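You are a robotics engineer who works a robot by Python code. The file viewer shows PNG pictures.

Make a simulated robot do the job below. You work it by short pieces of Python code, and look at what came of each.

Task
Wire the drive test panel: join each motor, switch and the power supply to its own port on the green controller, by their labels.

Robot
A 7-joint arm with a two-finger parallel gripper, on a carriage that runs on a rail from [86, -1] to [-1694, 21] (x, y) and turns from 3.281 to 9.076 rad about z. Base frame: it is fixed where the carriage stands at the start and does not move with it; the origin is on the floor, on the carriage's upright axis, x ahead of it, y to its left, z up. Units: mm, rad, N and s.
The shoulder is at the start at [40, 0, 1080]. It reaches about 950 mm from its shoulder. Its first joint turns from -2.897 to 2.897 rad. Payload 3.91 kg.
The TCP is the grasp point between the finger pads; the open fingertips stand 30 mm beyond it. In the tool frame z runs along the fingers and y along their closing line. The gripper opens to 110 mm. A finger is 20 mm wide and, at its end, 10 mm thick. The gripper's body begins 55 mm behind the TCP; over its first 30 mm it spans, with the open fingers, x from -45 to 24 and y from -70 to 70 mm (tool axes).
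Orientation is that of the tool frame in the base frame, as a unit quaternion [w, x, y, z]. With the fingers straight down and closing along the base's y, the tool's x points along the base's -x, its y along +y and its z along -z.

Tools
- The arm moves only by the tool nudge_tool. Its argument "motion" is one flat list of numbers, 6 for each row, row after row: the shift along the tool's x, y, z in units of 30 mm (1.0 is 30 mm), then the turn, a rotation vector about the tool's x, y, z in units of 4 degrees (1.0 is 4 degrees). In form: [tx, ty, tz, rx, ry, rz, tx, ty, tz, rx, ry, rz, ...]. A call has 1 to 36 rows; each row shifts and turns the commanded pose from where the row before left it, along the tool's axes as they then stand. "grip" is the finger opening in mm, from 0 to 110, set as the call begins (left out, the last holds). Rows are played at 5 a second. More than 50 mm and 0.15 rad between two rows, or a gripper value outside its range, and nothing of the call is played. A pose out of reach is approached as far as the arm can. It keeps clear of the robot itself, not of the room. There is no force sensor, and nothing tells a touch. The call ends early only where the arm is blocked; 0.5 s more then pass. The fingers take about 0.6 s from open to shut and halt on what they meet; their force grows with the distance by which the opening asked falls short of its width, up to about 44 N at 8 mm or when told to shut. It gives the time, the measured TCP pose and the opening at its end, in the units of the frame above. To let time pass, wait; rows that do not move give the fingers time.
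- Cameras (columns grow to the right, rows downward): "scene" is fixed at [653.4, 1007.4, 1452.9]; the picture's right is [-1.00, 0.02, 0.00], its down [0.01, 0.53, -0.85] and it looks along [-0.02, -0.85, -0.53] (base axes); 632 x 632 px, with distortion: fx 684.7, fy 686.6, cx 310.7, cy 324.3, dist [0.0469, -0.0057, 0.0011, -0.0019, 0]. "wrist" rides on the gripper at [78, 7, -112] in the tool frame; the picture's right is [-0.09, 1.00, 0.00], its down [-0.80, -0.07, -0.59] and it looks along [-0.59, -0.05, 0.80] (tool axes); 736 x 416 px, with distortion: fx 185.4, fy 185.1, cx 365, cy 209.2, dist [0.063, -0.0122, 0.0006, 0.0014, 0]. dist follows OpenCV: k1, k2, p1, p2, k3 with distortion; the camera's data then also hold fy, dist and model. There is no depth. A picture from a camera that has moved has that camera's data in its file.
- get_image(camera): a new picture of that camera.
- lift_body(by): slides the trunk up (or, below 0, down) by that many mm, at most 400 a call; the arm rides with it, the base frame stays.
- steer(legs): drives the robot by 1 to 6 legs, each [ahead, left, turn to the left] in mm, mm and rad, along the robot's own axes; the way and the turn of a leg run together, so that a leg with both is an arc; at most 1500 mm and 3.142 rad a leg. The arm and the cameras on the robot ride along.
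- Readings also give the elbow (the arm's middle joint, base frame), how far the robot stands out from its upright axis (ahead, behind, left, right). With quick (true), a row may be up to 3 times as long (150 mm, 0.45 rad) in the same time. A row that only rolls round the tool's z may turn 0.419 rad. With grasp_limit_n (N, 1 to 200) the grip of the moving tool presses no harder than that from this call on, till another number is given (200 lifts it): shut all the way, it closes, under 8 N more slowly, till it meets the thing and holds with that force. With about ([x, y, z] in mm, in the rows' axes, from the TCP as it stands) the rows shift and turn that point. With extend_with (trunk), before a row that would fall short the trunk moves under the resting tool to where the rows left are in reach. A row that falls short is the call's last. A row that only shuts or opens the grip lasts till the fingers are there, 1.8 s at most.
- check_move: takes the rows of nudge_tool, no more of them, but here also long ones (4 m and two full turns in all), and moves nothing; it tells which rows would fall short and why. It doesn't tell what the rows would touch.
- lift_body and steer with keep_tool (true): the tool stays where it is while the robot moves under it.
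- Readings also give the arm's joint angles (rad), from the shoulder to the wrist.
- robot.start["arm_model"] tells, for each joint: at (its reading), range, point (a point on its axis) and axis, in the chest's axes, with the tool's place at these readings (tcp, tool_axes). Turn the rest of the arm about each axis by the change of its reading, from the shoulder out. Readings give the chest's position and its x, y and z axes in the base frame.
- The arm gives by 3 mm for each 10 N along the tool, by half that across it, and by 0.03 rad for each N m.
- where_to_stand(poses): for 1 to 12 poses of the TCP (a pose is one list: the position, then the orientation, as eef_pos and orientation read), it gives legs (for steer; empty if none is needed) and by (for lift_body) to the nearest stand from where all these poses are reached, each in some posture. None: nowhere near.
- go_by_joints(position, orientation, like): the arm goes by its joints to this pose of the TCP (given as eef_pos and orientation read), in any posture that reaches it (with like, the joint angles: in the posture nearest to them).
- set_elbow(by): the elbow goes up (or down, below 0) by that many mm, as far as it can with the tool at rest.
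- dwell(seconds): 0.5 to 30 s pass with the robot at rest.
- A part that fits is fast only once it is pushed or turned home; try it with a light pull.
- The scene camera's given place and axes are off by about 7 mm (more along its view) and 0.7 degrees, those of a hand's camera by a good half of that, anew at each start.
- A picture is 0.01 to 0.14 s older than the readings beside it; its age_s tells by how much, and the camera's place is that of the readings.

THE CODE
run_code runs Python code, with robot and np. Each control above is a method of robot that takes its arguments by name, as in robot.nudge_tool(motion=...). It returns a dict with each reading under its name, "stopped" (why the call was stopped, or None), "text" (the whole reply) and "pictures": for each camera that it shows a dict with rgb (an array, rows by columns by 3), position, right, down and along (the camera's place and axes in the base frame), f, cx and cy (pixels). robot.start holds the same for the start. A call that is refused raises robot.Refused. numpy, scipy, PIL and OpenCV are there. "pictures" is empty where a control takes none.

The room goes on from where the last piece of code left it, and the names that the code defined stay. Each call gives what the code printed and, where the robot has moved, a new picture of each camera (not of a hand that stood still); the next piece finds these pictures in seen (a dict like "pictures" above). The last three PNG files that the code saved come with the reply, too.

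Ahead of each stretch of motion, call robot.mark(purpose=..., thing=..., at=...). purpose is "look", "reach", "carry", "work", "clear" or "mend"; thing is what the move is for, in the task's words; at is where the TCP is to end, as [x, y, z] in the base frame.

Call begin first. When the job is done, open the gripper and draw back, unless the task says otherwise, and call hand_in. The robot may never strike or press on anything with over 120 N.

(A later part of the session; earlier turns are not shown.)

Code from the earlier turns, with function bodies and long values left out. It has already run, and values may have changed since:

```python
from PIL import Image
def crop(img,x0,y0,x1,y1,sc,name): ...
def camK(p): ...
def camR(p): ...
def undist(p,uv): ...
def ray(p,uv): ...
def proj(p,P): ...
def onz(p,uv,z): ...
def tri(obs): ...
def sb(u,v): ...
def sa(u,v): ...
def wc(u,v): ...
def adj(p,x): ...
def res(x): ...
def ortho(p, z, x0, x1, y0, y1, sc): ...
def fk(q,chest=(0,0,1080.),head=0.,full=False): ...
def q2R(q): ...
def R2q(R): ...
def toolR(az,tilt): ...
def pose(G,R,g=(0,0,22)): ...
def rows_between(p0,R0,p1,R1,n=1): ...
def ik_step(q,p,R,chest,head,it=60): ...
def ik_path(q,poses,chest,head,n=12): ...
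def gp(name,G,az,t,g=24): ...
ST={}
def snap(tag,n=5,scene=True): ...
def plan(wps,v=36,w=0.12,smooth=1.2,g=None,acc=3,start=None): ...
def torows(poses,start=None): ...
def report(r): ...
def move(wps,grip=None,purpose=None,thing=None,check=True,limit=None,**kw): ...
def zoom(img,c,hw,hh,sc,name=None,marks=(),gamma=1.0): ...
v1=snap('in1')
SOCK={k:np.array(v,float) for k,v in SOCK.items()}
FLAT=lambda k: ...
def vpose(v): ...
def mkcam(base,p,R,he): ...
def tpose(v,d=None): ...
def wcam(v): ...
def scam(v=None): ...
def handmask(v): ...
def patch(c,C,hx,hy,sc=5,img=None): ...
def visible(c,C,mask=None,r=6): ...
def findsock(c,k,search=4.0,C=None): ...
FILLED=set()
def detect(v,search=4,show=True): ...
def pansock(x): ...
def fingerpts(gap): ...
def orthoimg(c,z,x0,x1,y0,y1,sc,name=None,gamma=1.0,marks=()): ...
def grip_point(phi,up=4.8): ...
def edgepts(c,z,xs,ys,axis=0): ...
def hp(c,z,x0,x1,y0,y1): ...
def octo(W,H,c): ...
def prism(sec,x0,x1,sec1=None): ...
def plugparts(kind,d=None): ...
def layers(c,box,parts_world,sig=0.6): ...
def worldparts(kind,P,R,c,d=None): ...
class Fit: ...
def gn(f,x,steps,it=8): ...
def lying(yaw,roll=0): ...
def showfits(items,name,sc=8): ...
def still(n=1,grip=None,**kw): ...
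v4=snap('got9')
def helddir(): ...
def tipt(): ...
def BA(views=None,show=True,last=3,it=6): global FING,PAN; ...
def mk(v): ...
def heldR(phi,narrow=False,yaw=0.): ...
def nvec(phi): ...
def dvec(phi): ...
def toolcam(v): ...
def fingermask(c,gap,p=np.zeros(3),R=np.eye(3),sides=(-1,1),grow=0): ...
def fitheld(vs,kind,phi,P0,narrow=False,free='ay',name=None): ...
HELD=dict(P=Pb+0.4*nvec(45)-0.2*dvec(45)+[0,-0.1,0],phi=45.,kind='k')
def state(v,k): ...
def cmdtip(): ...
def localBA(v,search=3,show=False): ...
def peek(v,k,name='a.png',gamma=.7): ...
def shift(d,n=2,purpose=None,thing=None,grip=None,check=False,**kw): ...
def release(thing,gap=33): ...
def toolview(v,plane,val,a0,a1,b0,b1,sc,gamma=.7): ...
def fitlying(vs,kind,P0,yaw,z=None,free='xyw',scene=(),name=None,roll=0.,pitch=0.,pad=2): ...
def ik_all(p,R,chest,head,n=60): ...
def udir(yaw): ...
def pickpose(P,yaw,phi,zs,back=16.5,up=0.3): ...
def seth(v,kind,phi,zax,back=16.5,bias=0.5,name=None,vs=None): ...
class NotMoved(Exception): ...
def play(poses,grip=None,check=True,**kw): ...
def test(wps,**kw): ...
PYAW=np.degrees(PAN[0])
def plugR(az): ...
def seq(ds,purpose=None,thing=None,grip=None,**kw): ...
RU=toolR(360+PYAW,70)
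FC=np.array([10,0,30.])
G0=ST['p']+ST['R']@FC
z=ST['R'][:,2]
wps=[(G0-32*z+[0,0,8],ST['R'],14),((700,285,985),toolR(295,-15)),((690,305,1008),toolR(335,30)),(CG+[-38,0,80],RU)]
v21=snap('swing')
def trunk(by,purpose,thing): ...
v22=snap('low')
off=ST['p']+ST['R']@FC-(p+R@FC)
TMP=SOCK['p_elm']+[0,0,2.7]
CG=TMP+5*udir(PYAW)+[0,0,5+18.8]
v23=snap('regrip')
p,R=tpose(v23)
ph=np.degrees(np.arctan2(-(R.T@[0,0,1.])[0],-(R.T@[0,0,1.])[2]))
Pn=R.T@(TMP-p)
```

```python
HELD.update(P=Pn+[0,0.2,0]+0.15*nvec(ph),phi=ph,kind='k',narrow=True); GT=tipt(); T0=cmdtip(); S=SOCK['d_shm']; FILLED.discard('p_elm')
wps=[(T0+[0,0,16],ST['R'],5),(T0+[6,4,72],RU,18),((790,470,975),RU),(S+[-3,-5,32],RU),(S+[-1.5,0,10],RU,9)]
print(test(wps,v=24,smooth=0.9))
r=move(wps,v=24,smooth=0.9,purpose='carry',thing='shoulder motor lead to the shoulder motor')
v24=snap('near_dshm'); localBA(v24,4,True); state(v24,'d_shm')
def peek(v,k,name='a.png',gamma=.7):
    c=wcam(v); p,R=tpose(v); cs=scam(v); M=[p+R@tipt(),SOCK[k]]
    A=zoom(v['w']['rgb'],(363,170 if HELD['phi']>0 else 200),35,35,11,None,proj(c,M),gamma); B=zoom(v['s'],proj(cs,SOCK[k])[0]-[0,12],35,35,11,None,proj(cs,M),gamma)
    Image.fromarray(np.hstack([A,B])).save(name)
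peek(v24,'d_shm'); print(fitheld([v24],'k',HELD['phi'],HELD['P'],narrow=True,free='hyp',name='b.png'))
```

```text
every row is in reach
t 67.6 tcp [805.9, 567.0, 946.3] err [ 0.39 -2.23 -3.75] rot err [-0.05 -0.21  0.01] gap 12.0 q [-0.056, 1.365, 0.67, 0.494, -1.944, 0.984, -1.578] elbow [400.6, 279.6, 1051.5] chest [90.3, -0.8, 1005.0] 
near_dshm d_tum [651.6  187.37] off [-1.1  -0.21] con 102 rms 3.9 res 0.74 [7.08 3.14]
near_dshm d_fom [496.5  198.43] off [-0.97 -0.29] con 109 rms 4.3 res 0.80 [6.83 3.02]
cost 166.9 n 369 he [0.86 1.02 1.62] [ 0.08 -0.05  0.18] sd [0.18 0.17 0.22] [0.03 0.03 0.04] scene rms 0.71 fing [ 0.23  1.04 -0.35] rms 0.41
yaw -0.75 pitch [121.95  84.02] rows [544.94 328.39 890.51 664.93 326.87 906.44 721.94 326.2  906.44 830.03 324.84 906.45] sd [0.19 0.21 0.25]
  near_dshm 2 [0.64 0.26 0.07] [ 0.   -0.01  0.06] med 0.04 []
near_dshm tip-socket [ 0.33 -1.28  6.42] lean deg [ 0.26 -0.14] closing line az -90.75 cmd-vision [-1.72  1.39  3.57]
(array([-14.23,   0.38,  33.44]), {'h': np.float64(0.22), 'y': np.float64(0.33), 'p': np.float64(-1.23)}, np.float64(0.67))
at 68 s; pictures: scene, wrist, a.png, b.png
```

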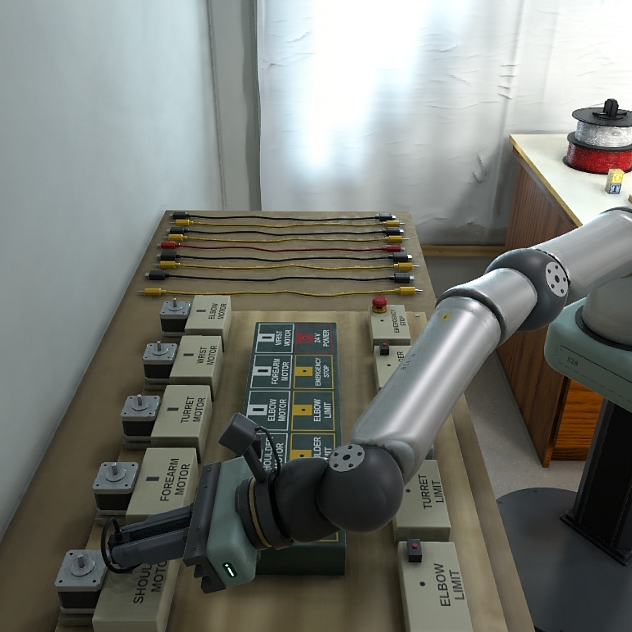

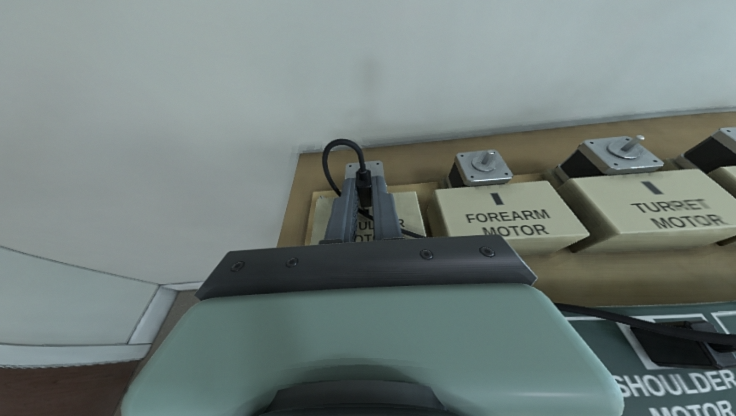

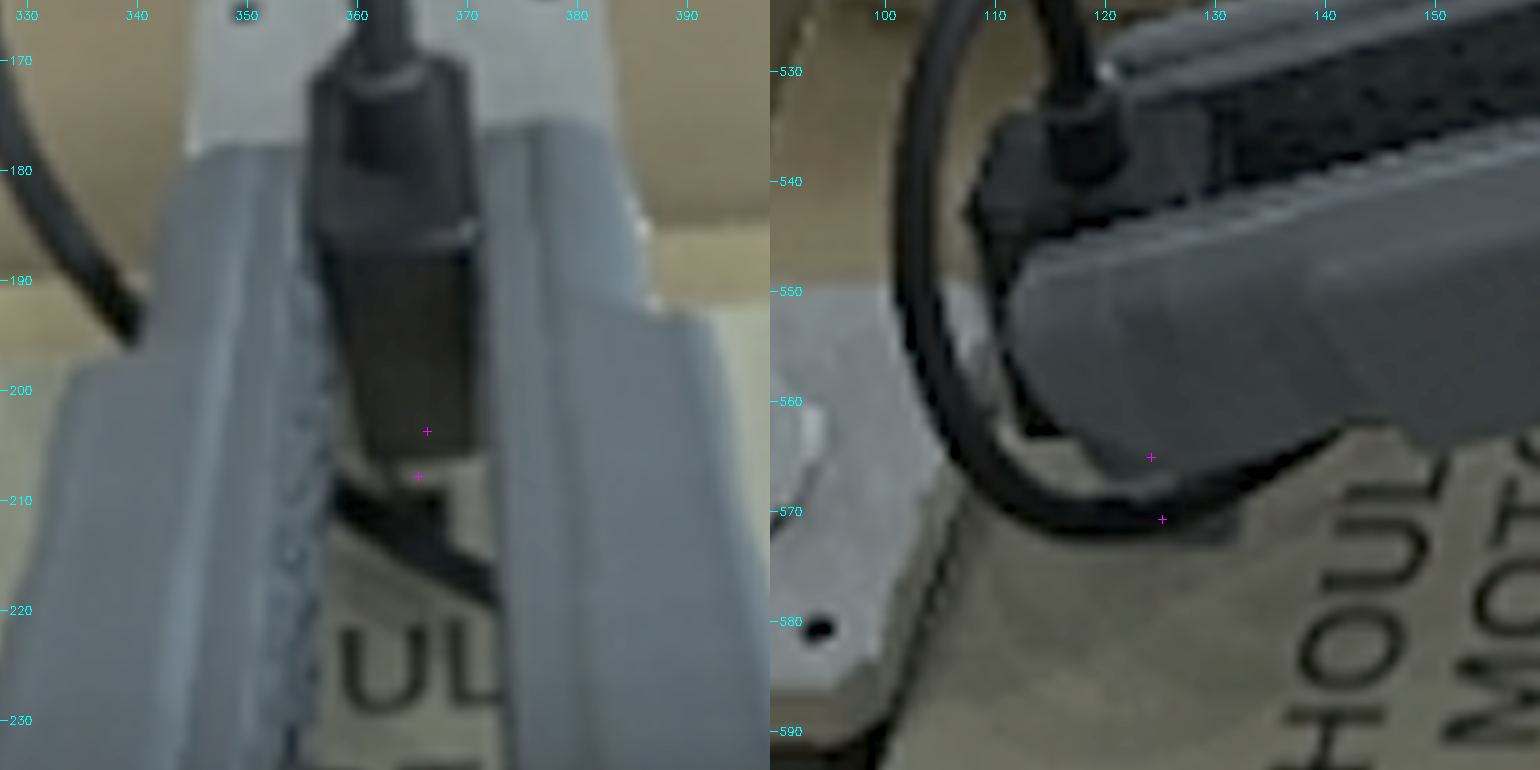

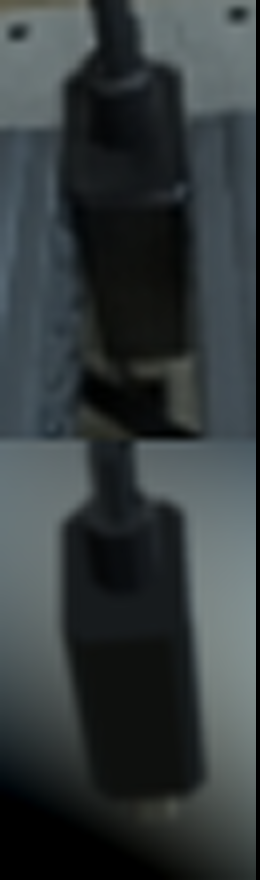

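```python
def densify(pts,n=20):
    from scipy.interpolate import splprep,splev
    pts=np.array(pts,float); tck,u=splprep(pts.T,s=0,k=min(3,len(pts)-1)); return np.array(splev(np.linspace(0,1,n*len(pts)),tck)).T
def match3d(ca,A,cb,B):
    Bd=densify(B); db=ray(cb,Bd); out=[]
    for a in A:
        da=ray(ca,a)[0]; n=np.cross(da,cb['position']-ca['position']); n/=np.linalg.norm(n); e=db@n
        cand=[tri([(ca,a),(cb,Bd[i])])[0] for i in np.where(e[:-1]*e[1:]<=0)[0]]; out.append(cand)
    return out
c=wcam(v24); cs=scam(v24)
A=[(326,155),(328,168),(331,180),(339,194),(358,209.5),(365,213.5),(372,218),(403,231),(415,235)]
B=[(108,524),(104,535),(103.5,548),(107,562),(114,569.5),(122,571),(130,569),(139,564),(150,557)]
for a,m in zip(A,match3d(c,A,cs,B)): print(a,[x-SOCK['d_shm'] for x in m],'on top:',onz(c,a,908.4)[0]-SOCK['d_shm'])
zoom(v24['w']['rgb'],(380,190),80,62,8,'a.png',gamma=.7); zoom(v24['s'],(170,540),110,85,6,'b.png',gamma=.6);
```

```text
(326, 155) [array([ 5.11, 23.08, 64.31])] on top: [82.23 45.16  1.95]
(328, 168) [array([ 5.42, 24.87, 51.68])] on top: [59.15 41.17  1.95]
(331, 180) [array([ 3.6 , 25.23, 40.02])] on top: [39.8  36.54  1.95]
(339, 194) [array([-0.92, 21.14, 26.56])] on top: [18.95 26.88  1.95]
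(358, 209.5) [array([-8.69,  6.45, 11.13])] on top: [-2.52  7.38  1.95]
(365, 213.5) [array([-10.96,   0.46,   6.91])] on top: [-7.81  0.74  1.95]
(372, 218) [array([-14.98,  -5.68,   4.6 ])] on top: [-13.45  -5.62   1.95]
(403, 231) [] on top: [-29.32 -32.02   1.95]
(415, 235) [] on top: [-33.95 -41.53   1.95]
at 68 s; pictures: a.png, b.png
```

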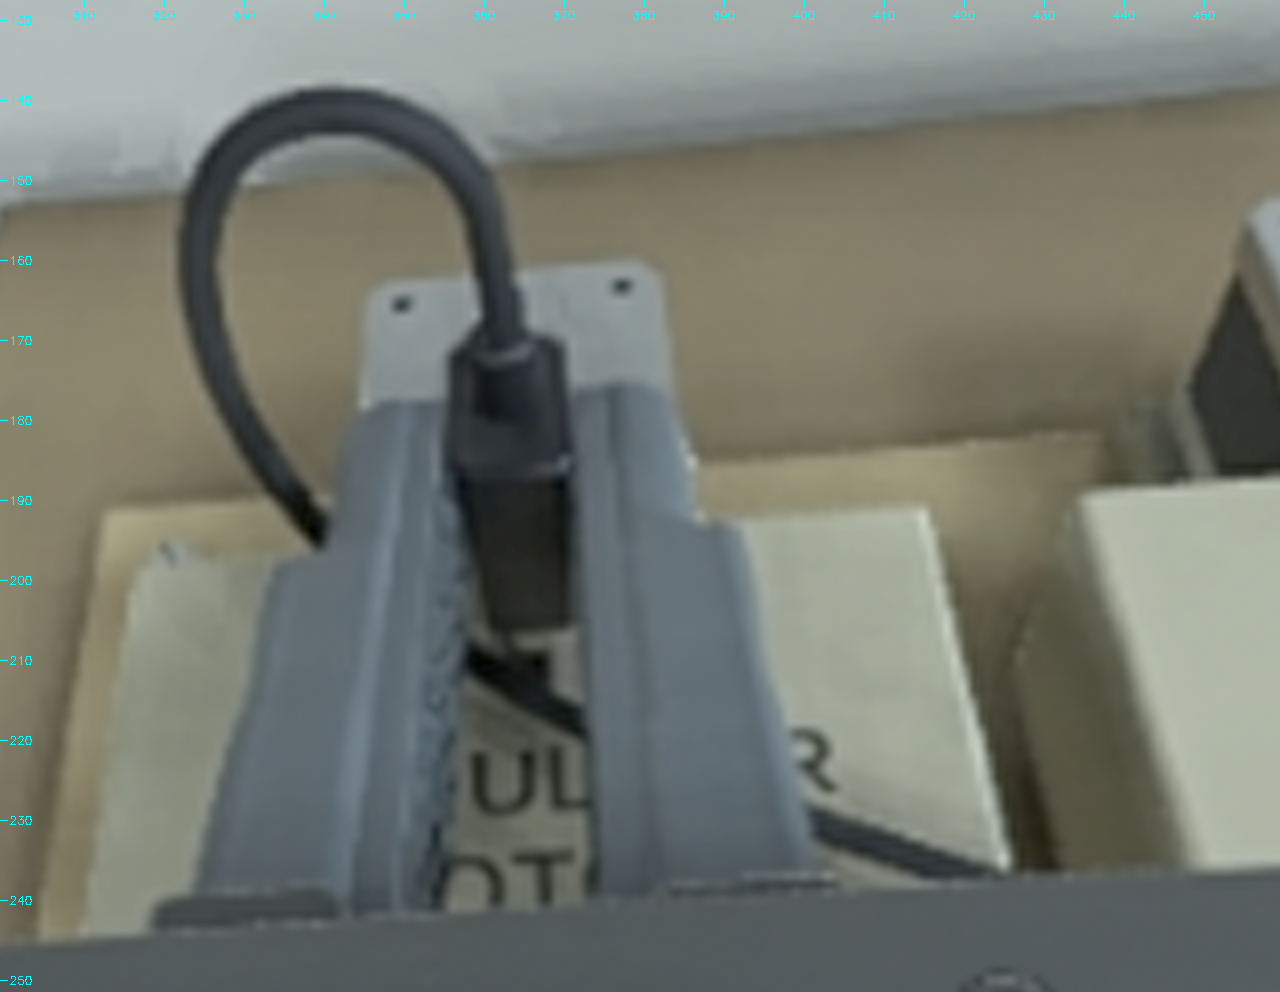

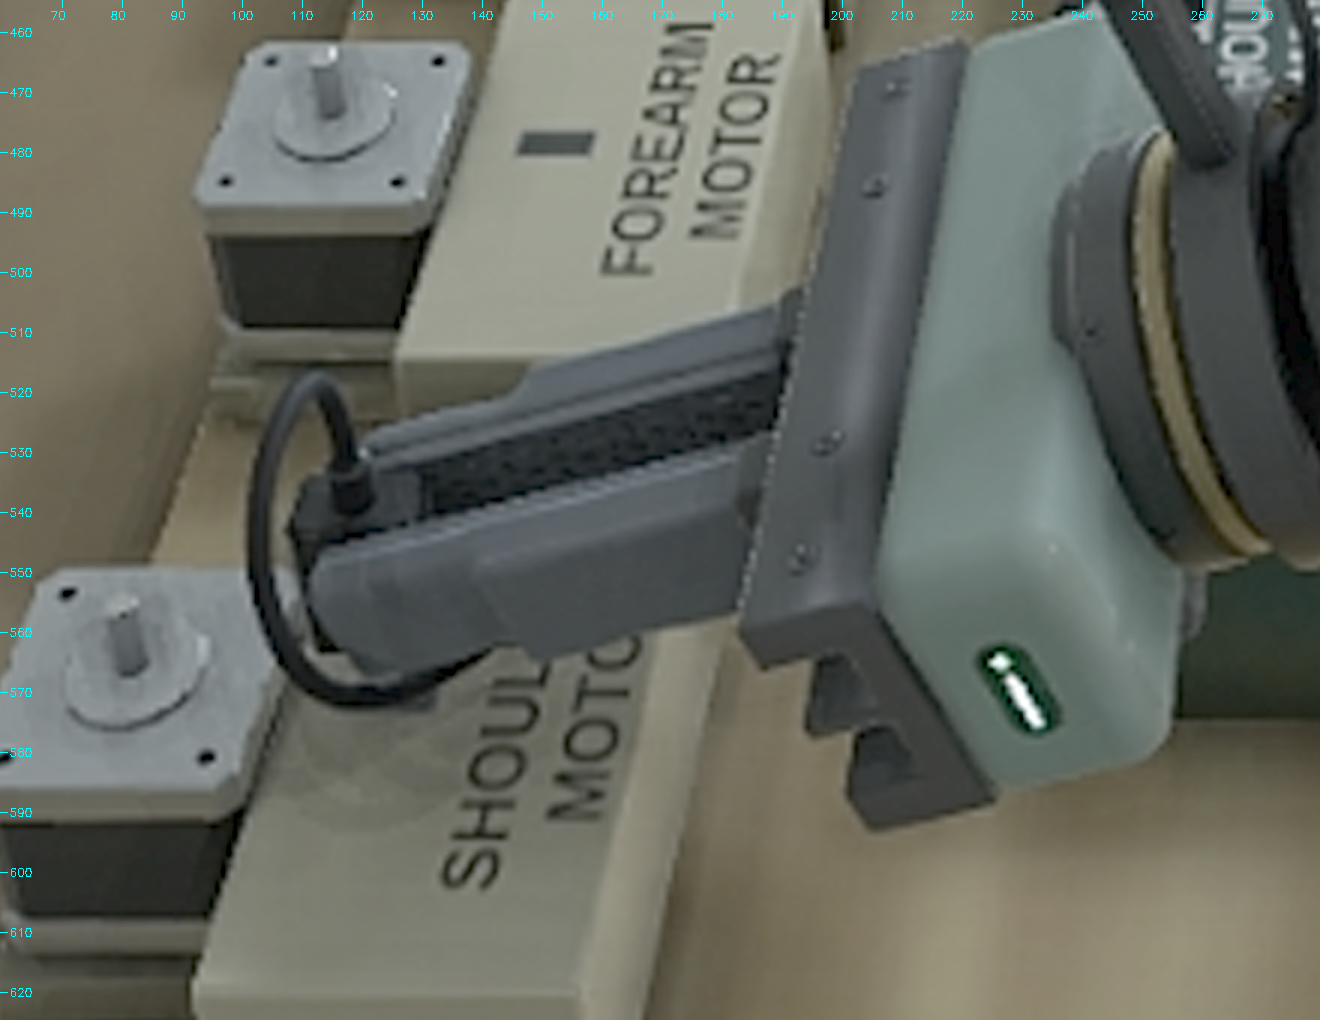

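```python
HELD['P']=HELD['P']+[0,0.2,0]; GT=tipt()
e=state(v24,'d_shm')
r=shift([-e[0],-e[1],-(e[2]-1.5)],3,'carry','shoulder motor lead to the shoulder motor')
v25=snap('mouth_dshm'); FILLED.add('d_shm'); localBA(v25,3,True); state(v25,'d_shm'); peek(v25,'d_shm')
```

```text
near_dshm tip-socket [ 0.33 -1.48  6.42] lean deg [ 0.26 -0.14] closing line az -90.75 cmd-vision [-1.72  1.39  3.57]
t 68.4 tcp [806.3, 570.8, 941.6] err [ 1.12  0.09 -3.53] rot err [-0.05 -0.21  0.01] gap 12.0 q [-0.068, 1.382, 0.67, 0.466, -1.941, 0.979, -1.588] elbow [398.1, 286.4, 1045.6] chest [90.3, -0.8, 1005.0] 
mouth_dshm d_tum [661.5  182.81] off [-0.4   1.07] con 98 rms 3.3 res 0.74 [7.02 3.15]
mouth_dshm d_fom [502.3  194.46] off [-0.3   0.74] con 104 rms 4.4 res 0.81 [6.85 2.98]
cost 167.5 n 373 he [0.86 1.02 1.64] [ 0.08 -0.05  0.18] sd [0.18 0.17 0.22] [0.03 0.03 0.03] scene rms 0.72 fing [ 0.23  1.04 -0.33] rms 0.41
yaw -0.75 pitch [121.97  84.04] rows [544.92 328.43 890.46 664.93 326.91 906.4  721.96 326.25 906.39 830.06 324.89 906.4 ] sd [0.18 0.19 0.24]
  mouth_dshm 2 [ 0.03 -0.4   0.22] [-0.02 -0.    0.02] med 0.07 []
mouth_dshm tip-socket [-0.32  1.38  1.69] lean deg [ 0.2  -0.13] closing line az -90.74 cmd-vision [-1.43 -0.08  3.43]
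at 68 s; pictures: scene, wrist, a.png
```

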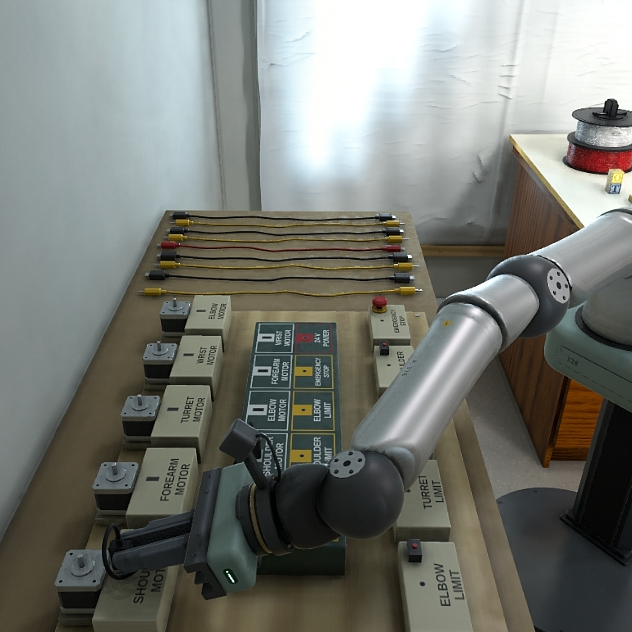

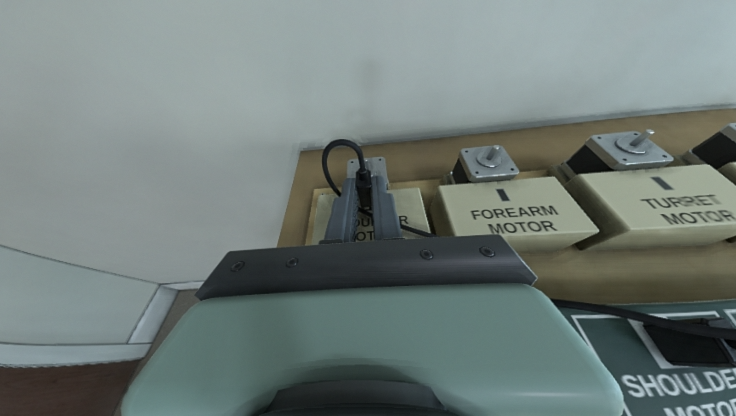

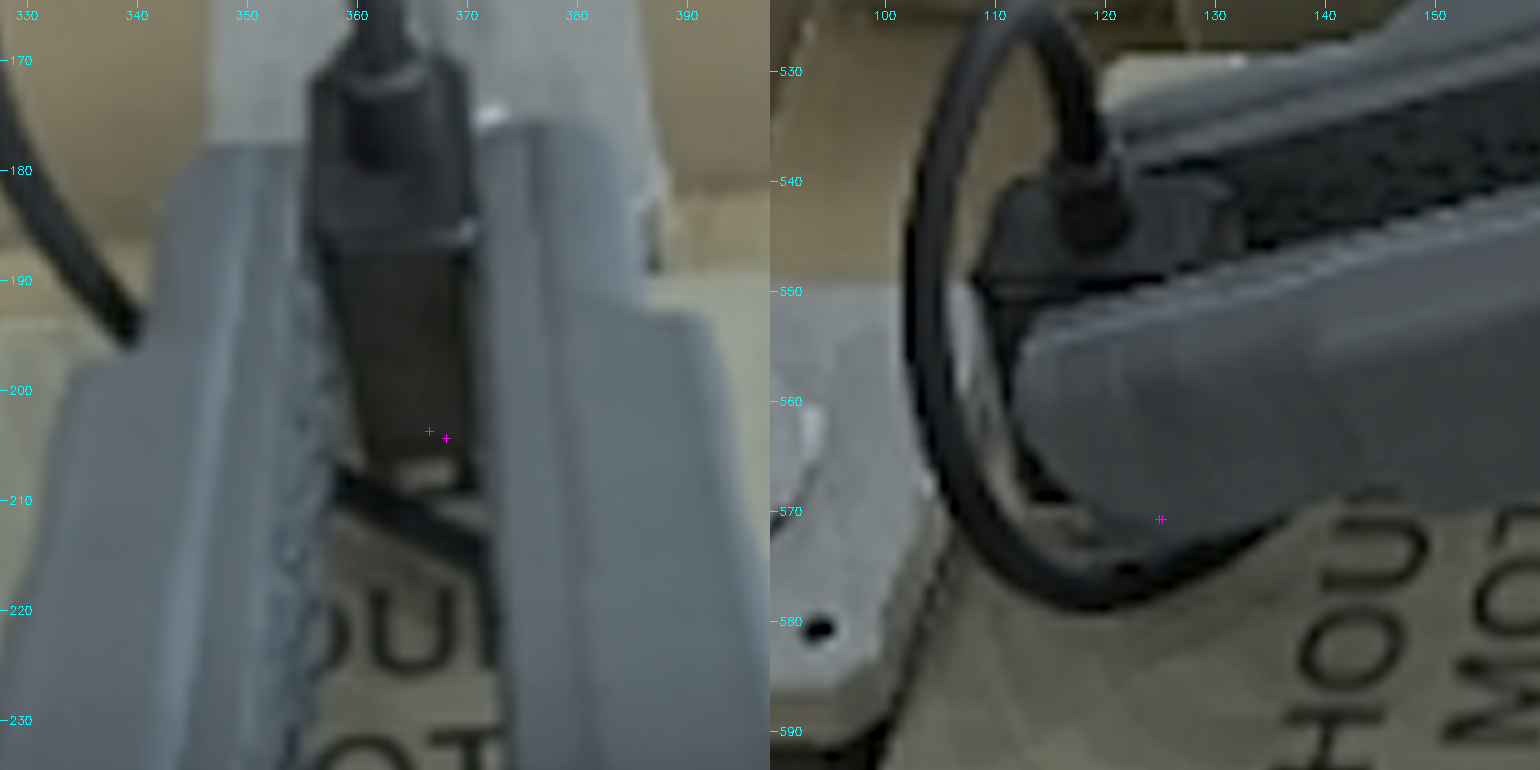

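```python
A3=SOCK['p_shm']+[0,0,35]
zoom(v25['w']['rgb'],(560,280),176,110,4,'a.png',proj(wcam(v25),[A3,SOCK['p_shm']]),gamma=.6); zoom(v25['s'],(220,490),90,90,6,'b.png',proj(scam(),[A3]),gamma=.55);
```

```text
at 68 s; pictures: a.png, b.png
```

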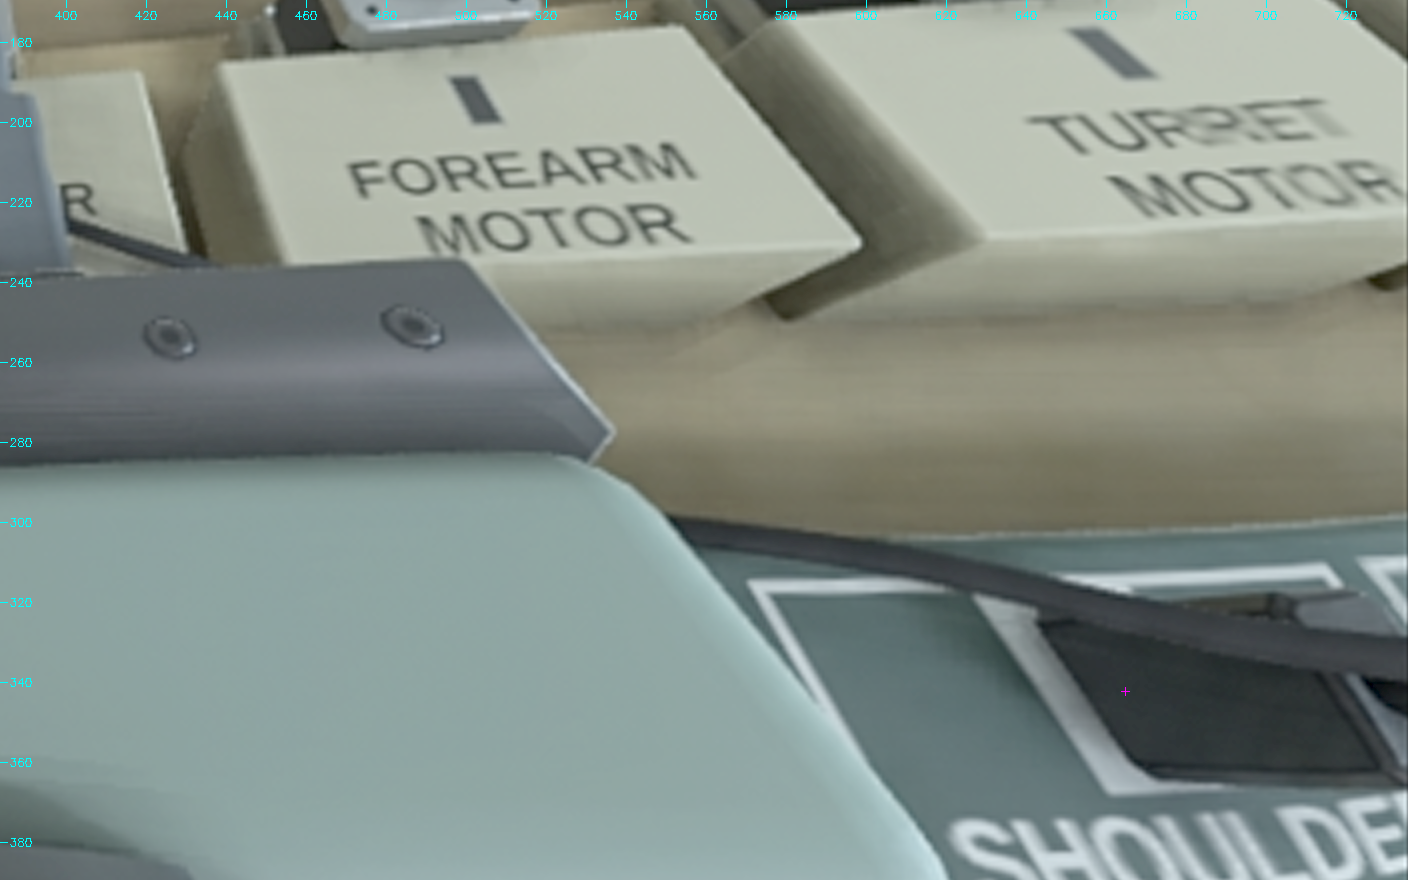

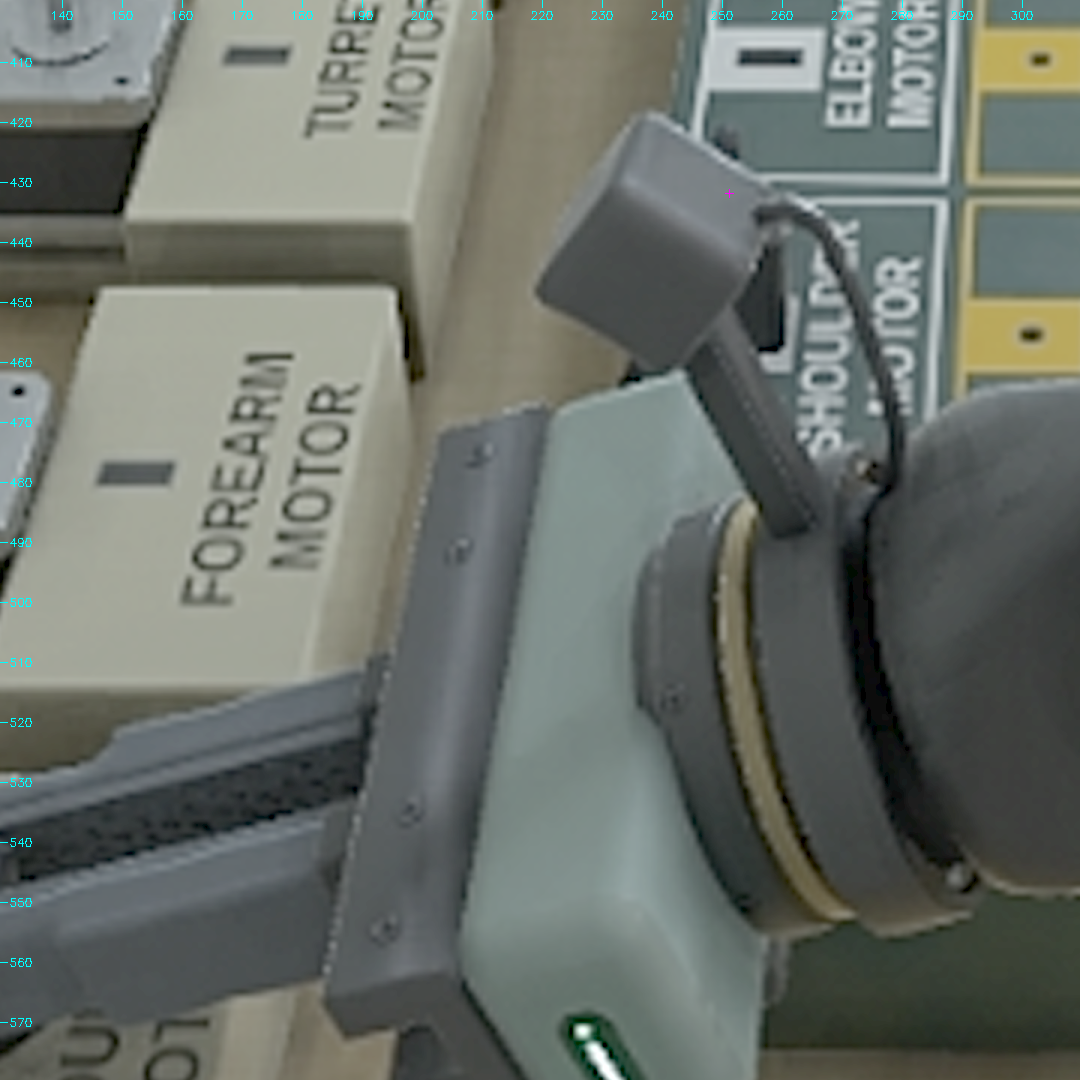

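```python
e=state(v25,'d_shm'); T0=cmdtip(); T1=T0-e+[0,0,2.0]
r=move([(T0+[-8,1,0.5],RU),(T0+[-17,13,0.8],RU),(T0+[-6,12,0.8],RU),(T1,RU)],v=6,smooth=0.6,acc=1.5,purpose='mend',thing='cable lying over the shoulder motor socket')
v26=snap('mouth2_dshm'); localBA(v26,3,True); state(v26,'d_shm'); peek(v26,'d_shm')
```

```text
mouth_dshm tip-socket [-0.32  1.38  1.69] lean deg [ 0.2  -0.13] closing line az -90.74 cmd-vision [-1.43 -0.08  3.43]
t 70.7 tcp [807.6, 568.2, 942.4] err [ 2.1  -1.13 -3.04] rot err [-0.14 -0.21 -0.06] gap 12.0 q [-0.065, 1.374, 0.651, 0.478, -1.929, 0.974, -1.58] elbow [400.2, 284.2, 1048.0] chest [90.3, -0.9, 1005.0] 
mouth2_dshm d_tum [658.88 184.84] off [-0.28  0.56] con 99 rms 4.0 res 0.74 [7.04 3.15]
mouth2_dshm d_fom [499.87 196.35] off [-0.41  0.53] con 107 rms 4.2 res 0.82 [6.84 2.99]
cost 168.2 n 377 he [0.87 1.02 1.67] [ 0.08 -0.05  0.18] sd [0.18 0.17 0.22] [0.03 0.03 0.03] scene rms 0.72 fing [ 0.24  1.03 -0.31] rms 0.41
yaw -0.75 pitch [121.99  84.04] rows [544.89 328.46 890.42 664.92 326.94 906.36 721.95 326.28 906.35 830.06 324.93 906.36] sd [0.18 0.19 0.24]
  mouth2_dshm 2 [ 0.25 -0.31  0.21] [ 0.02 -0.01 -0.02] med 0.13 []
mouth2_dshm tip-socket [ 0.89 -0.82  2.46] lean deg [ 0.23 -0.14] closing line az -90.72 cmd-vision [-2.31  0.68  3.02]
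at 71 s; pictures: scene, wrist, a.png
```

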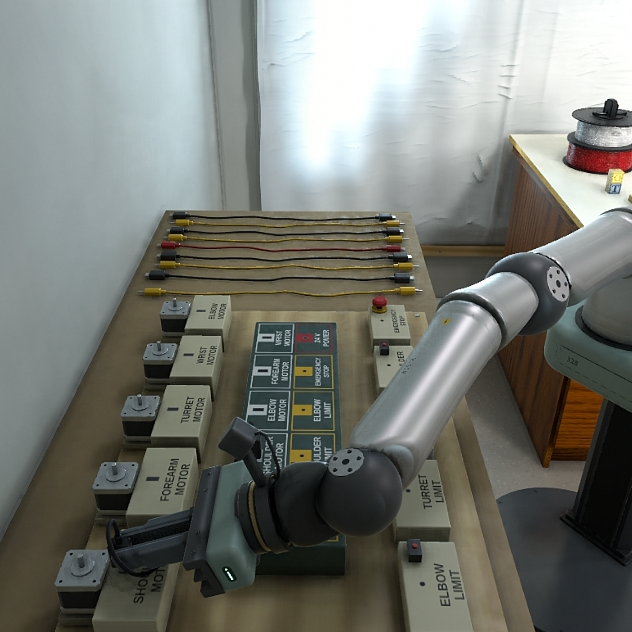

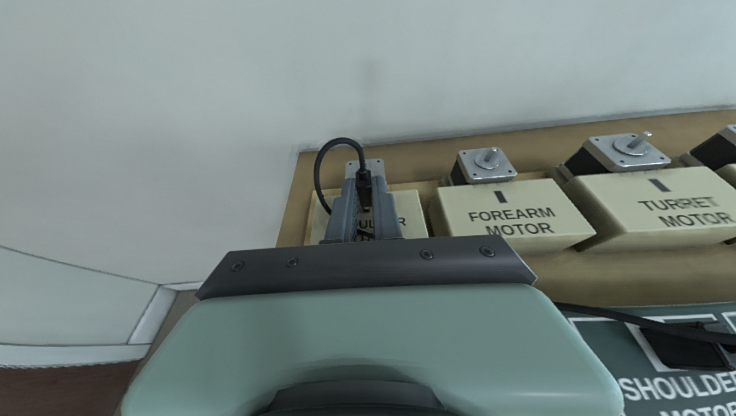

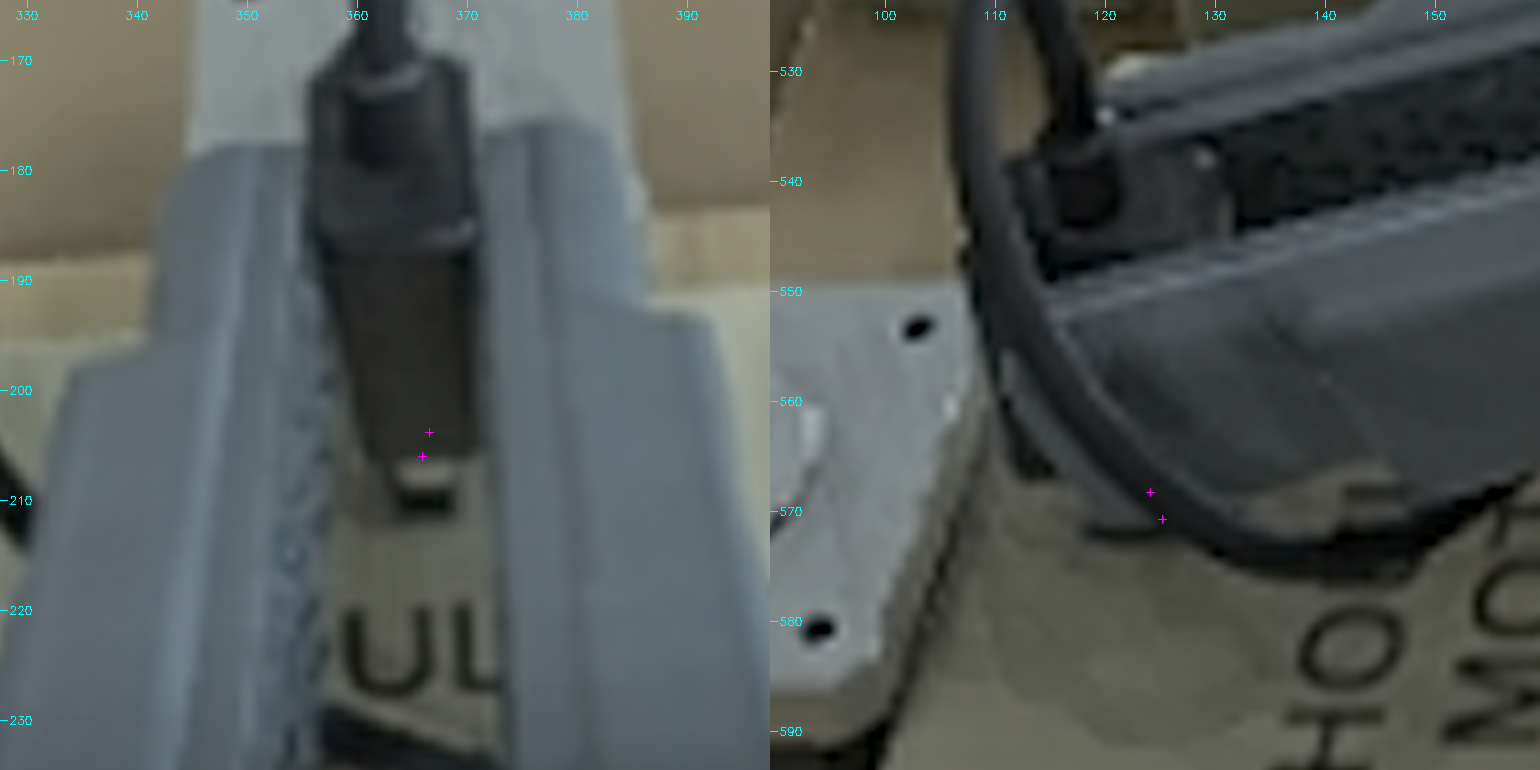

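```python
r=shift([-0.7,0.55,-1.6],2,'carry','shoulder motor lead to the shoulder motor')
v27=snap('mouth3_dshm'); localBA(v27,3,True); state(v27,'d_shm'); peek(v27,'d_shm')
```

```text
t 71.3 tcp [806.8, 568.5, 941.0] err [ 2.   -1.38 -2.84] rot err [-0.11 -0.21  0.1 ] gap 12.0 q [-0.065, 1.372, 0.649, 0.487, -1.93, 0.976, -1.569] elbow [397.3, 286.0, 1048.9] chest [90.3, -0.8, 1005.0] 
mouth3_dshm d_tum [662.01 182.25] off [ 1.   -1.12] con 98 rms 3.7 res 0.74 [7.06 3.17]
mouth3_dshm d_fom [501.4  194.12] off [ 0.84 -0.57] con 105 rms 4.2 res 0.81 [6.9  3.01]
cost 169.0 n 381 he [0.86 1.01 1.65] [ 0.08 -0.05  0.18] sd [0.18 0.17 0.21] [0.03 0.03 0.03] scene rms 0.72 fing [ 0.23  1.03 -0.34] rms 0.41
yaw -0.75 pitch [121.98  84.04] rows [544.91 328.45 890.45 664.94 326.93 906.39 721.97 326.27 906.39 830.08 324.92 906.4 ] sd [0.18 0.18 0.23]
  mouth3_dshm 2 [-0.35  0.15 -0.36] [ 0.04  0.01 -0.04] med 0.02 []
mouth3_dshm tip-socket [-0.04 -0.17  0.67] lean deg [ 0.19 -0.04] closing line az -90.69 cmd-vision [-2.1   0.59  3.17]
at 71 s; pictures: scene, wrist, a.png
```

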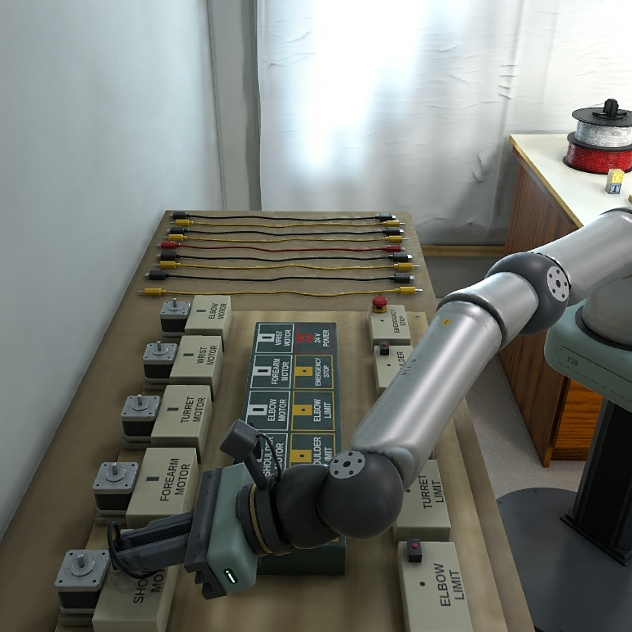

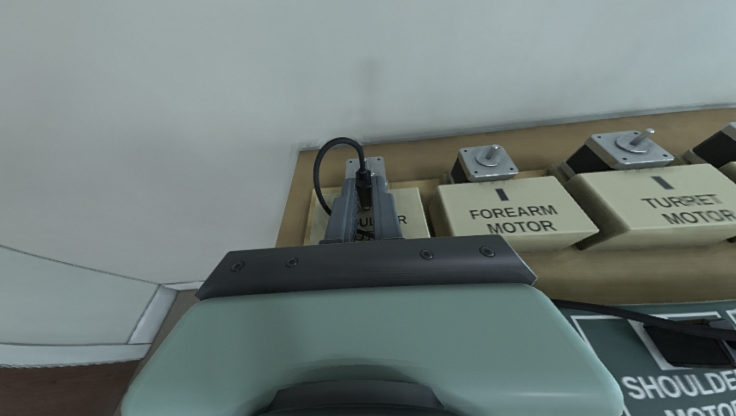

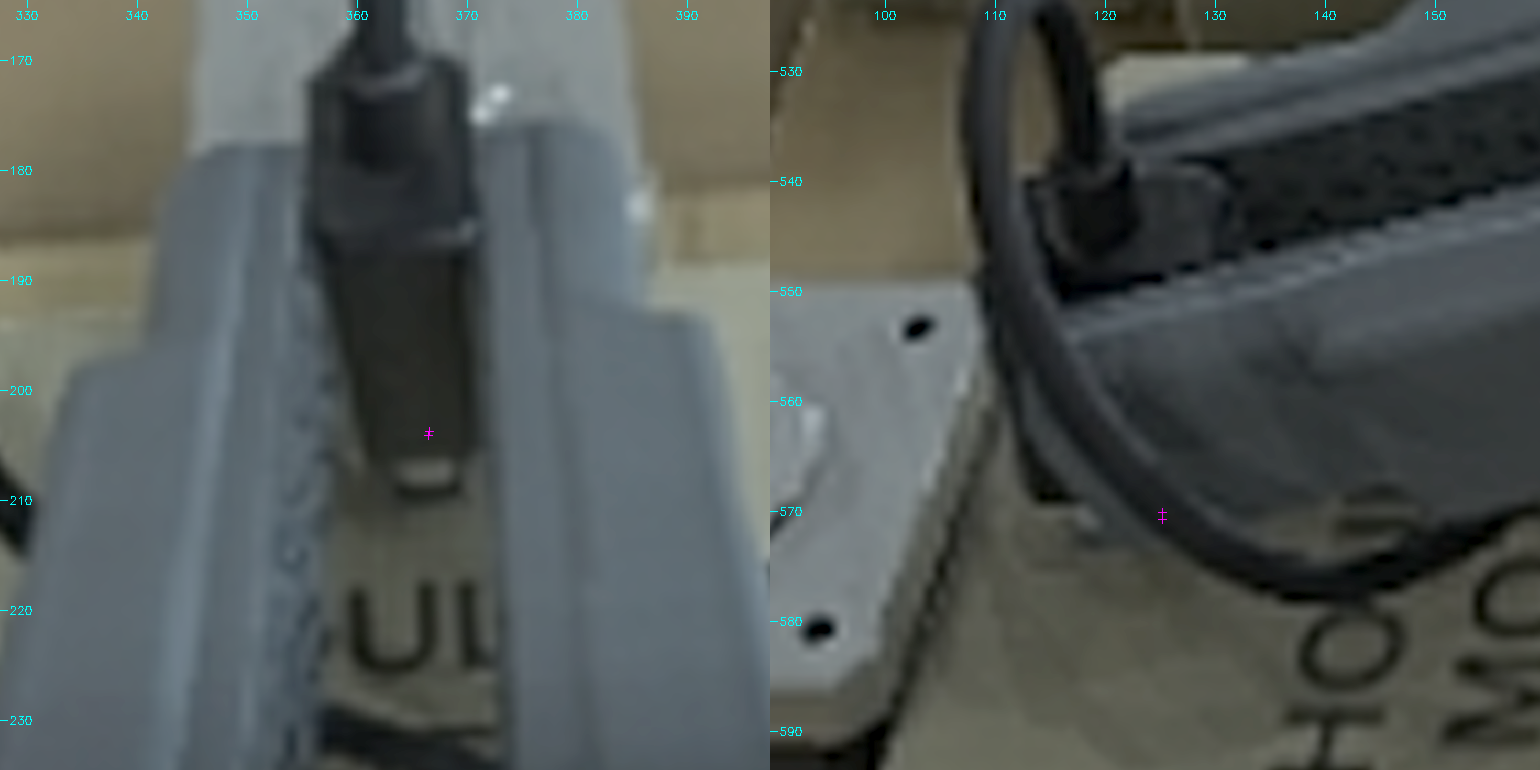

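```python
r=seq([(0,0,-2.2)]*6+[(0,0,-1.3)],'work','press the plug into the shoulder motor')
v28=snap('home_dshm'); localBA(v28,3,True); state(v28,'d_shm'); peek(v28,'d_shm'); print(fitheld([v28],'k',HELD['phi'],HELD['P'],narrow=True,free='hyp'))
```

```text
t 72.9 tcp [806.7, 568.9, 932.1] err [ 1.9  -0.98  2.76] rot err [-0.05 -0.88  0.01] gap 12.0 q [-0.068, 1.386, 0.63, 0.487, -1.944, 0.97, -1.541] elbow [396.5, 284.9, 1043.7] chest [89.8, -1.2, 1005.0] 
home_dshm d_tum [675.51 174.52] off [ 0.01 -1.55] con 97 rms 3.8 res 0.74 [7.11 3.17]
home_dshm d_fom [507.09 187.56] off [ 0.09 -0.69] con 107 rms 4.1 res 0.82 [6.91 3.05]
cost 170.4 n 385 he [0.84 1.04 1.65] [ 0.08 -0.05  0.19] sd [0.18 0.16 0.21] [0.03 0.03 0.03] scene rms 0.72 fing [ 0.23  1.03 -0.35] rms 0.41
yaw -0.75 pitch [121.98  84.04] rows [544.91 328.45 890.47 664.93 326.93 906.41 721.95 326.26 906.41 830.05 324.91 906.42] sd [0.17 0.17 0.23]
  home_dshm 2 [ 0.27  0.05 -0.5 ] [0.06 0.   0.07] med 0.11 []
home_dshm tip-socket [ 0.09 -0.05 -8.33] lean deg [ 0.96 -0.06] closing line az -90.74 cmd-vision [-2.22  0.51 -2.36]
(array([-14.25,   0.51,  33.36]), {'h': np.float64(0.14), 'y': np.float64(0.26), 'p': np.float64(-1.46)}, np.float64(0.55))
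at 73 s; pictures: scene, wrist, a.png
```

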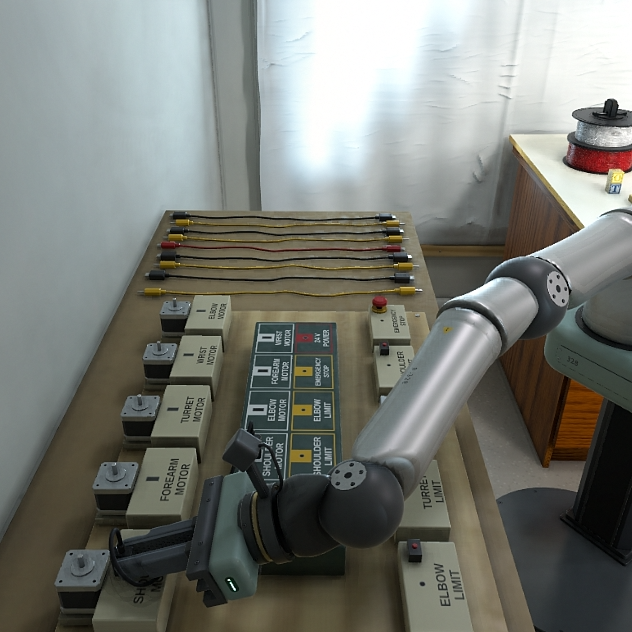

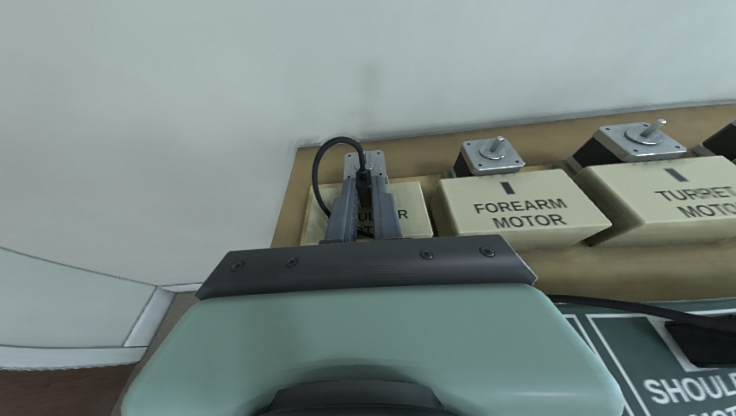

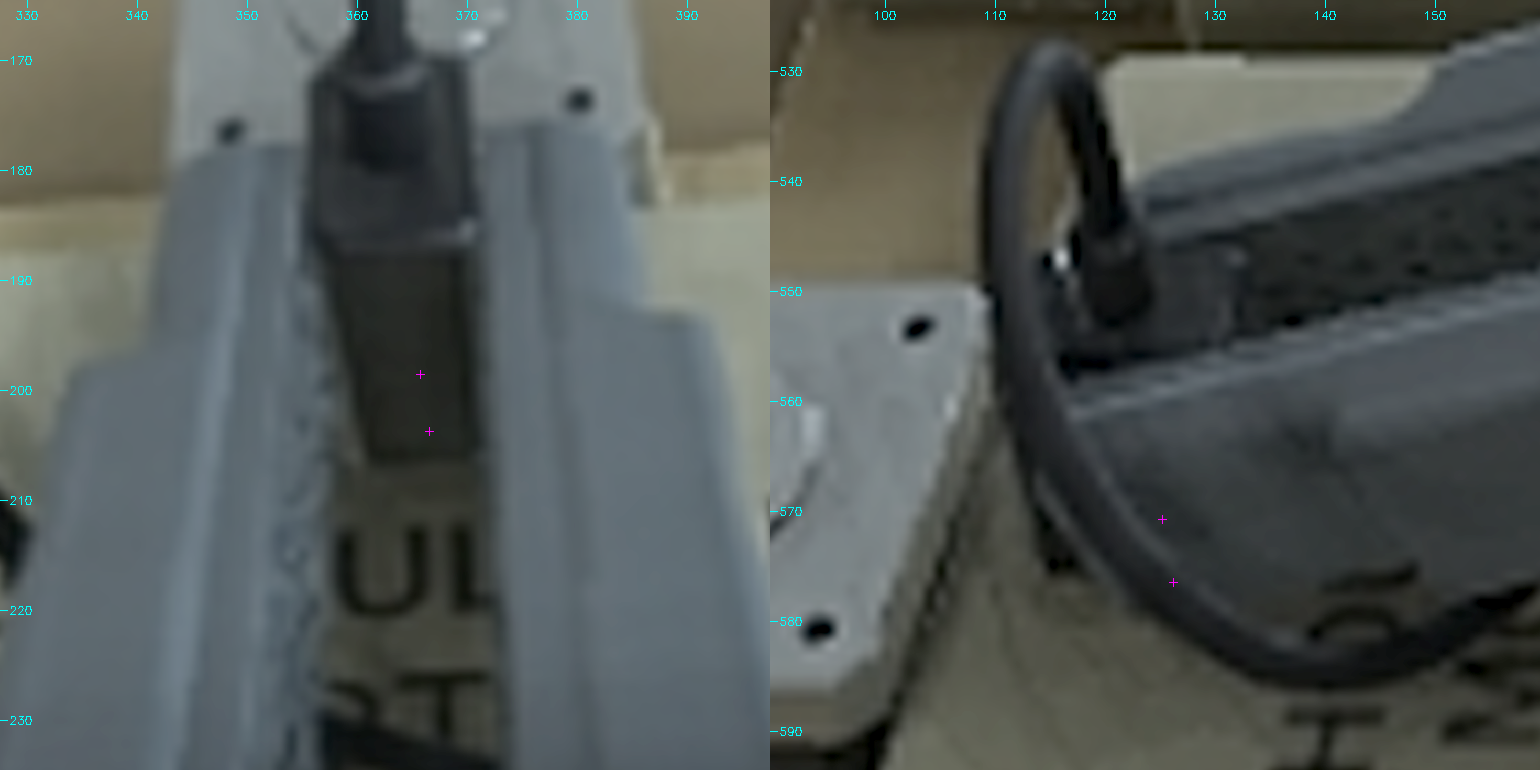

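```python
r=seq([(0,0,2.5),(0,0,2.5),(0,0,1.7),(0,0,0)],'work','light pull on the shoulder motor plug')
v29=snap('pull_dshm',3); localBA(v29,3); state(v29,'d_shm')
for kind,P0,yaw in [('y',(466,-75,856),180)]:
    P0=np.array(P0,float); cams=[wcam(v1),scam(),wcam(v4)]
    Fs=[Fit(c,kind,P0,lying(yaw),pad=2,mask=fingermask(c,18.8,*tpose(v4),grow=1) if i==2 else None) for i,c in enumerate(cams)]
    x,rr=gn(lambda x:np.concatenate([F.res(x[:3],lying(x[3])) for F in Fs]),np.r_[P0,yaw],np.r_[.3,.3,.3,1]); print(x)
```

```text
t 73.8 tcp [807.0, 568.9, 932.4] err [ 2.2  -0.98 -3.64] rot err [-0.14 -0.21 -0.06] gap 12.0 q [-0.066, 1.381, 0.634, 0.49, -1.93, 0.97, -1.553] elbow [399.1, 285.0, 1045.6] chest [90.6, -0.7, 1004.8] 
cost 171.1 n 389 he [0.84 1.05 1.66] [ 0.09 -0.05  0.19] sd [0.17 0.16 0.21] [0.03 0.03 0.03] scene rms 0.72 fing [ 0.23  1.02 -0.35] rms 0.41
yaw -0.76 pitch [121.98  84.04] rows [544.91 328.46 890.47 664.92 326.94 906.42 721.95 326.27 906.42 830.05 324.91 906.43] sd [0.17 0.17 0.22]
  pull_dshm 2 [ 0.1  -0.16 -0.28] [0.02 0.   0.06] med 0.15 []
pull_dshm tip-socket [-0.02 -0.01 -8.28] lean deg [ 0.27 -0.13] closing line az -90.69 cmd-vision [-2.11  0.45  4.28]
[466.03 -74.15 856.39 180.53]
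at 74 s; pictures: scene, wrist
```

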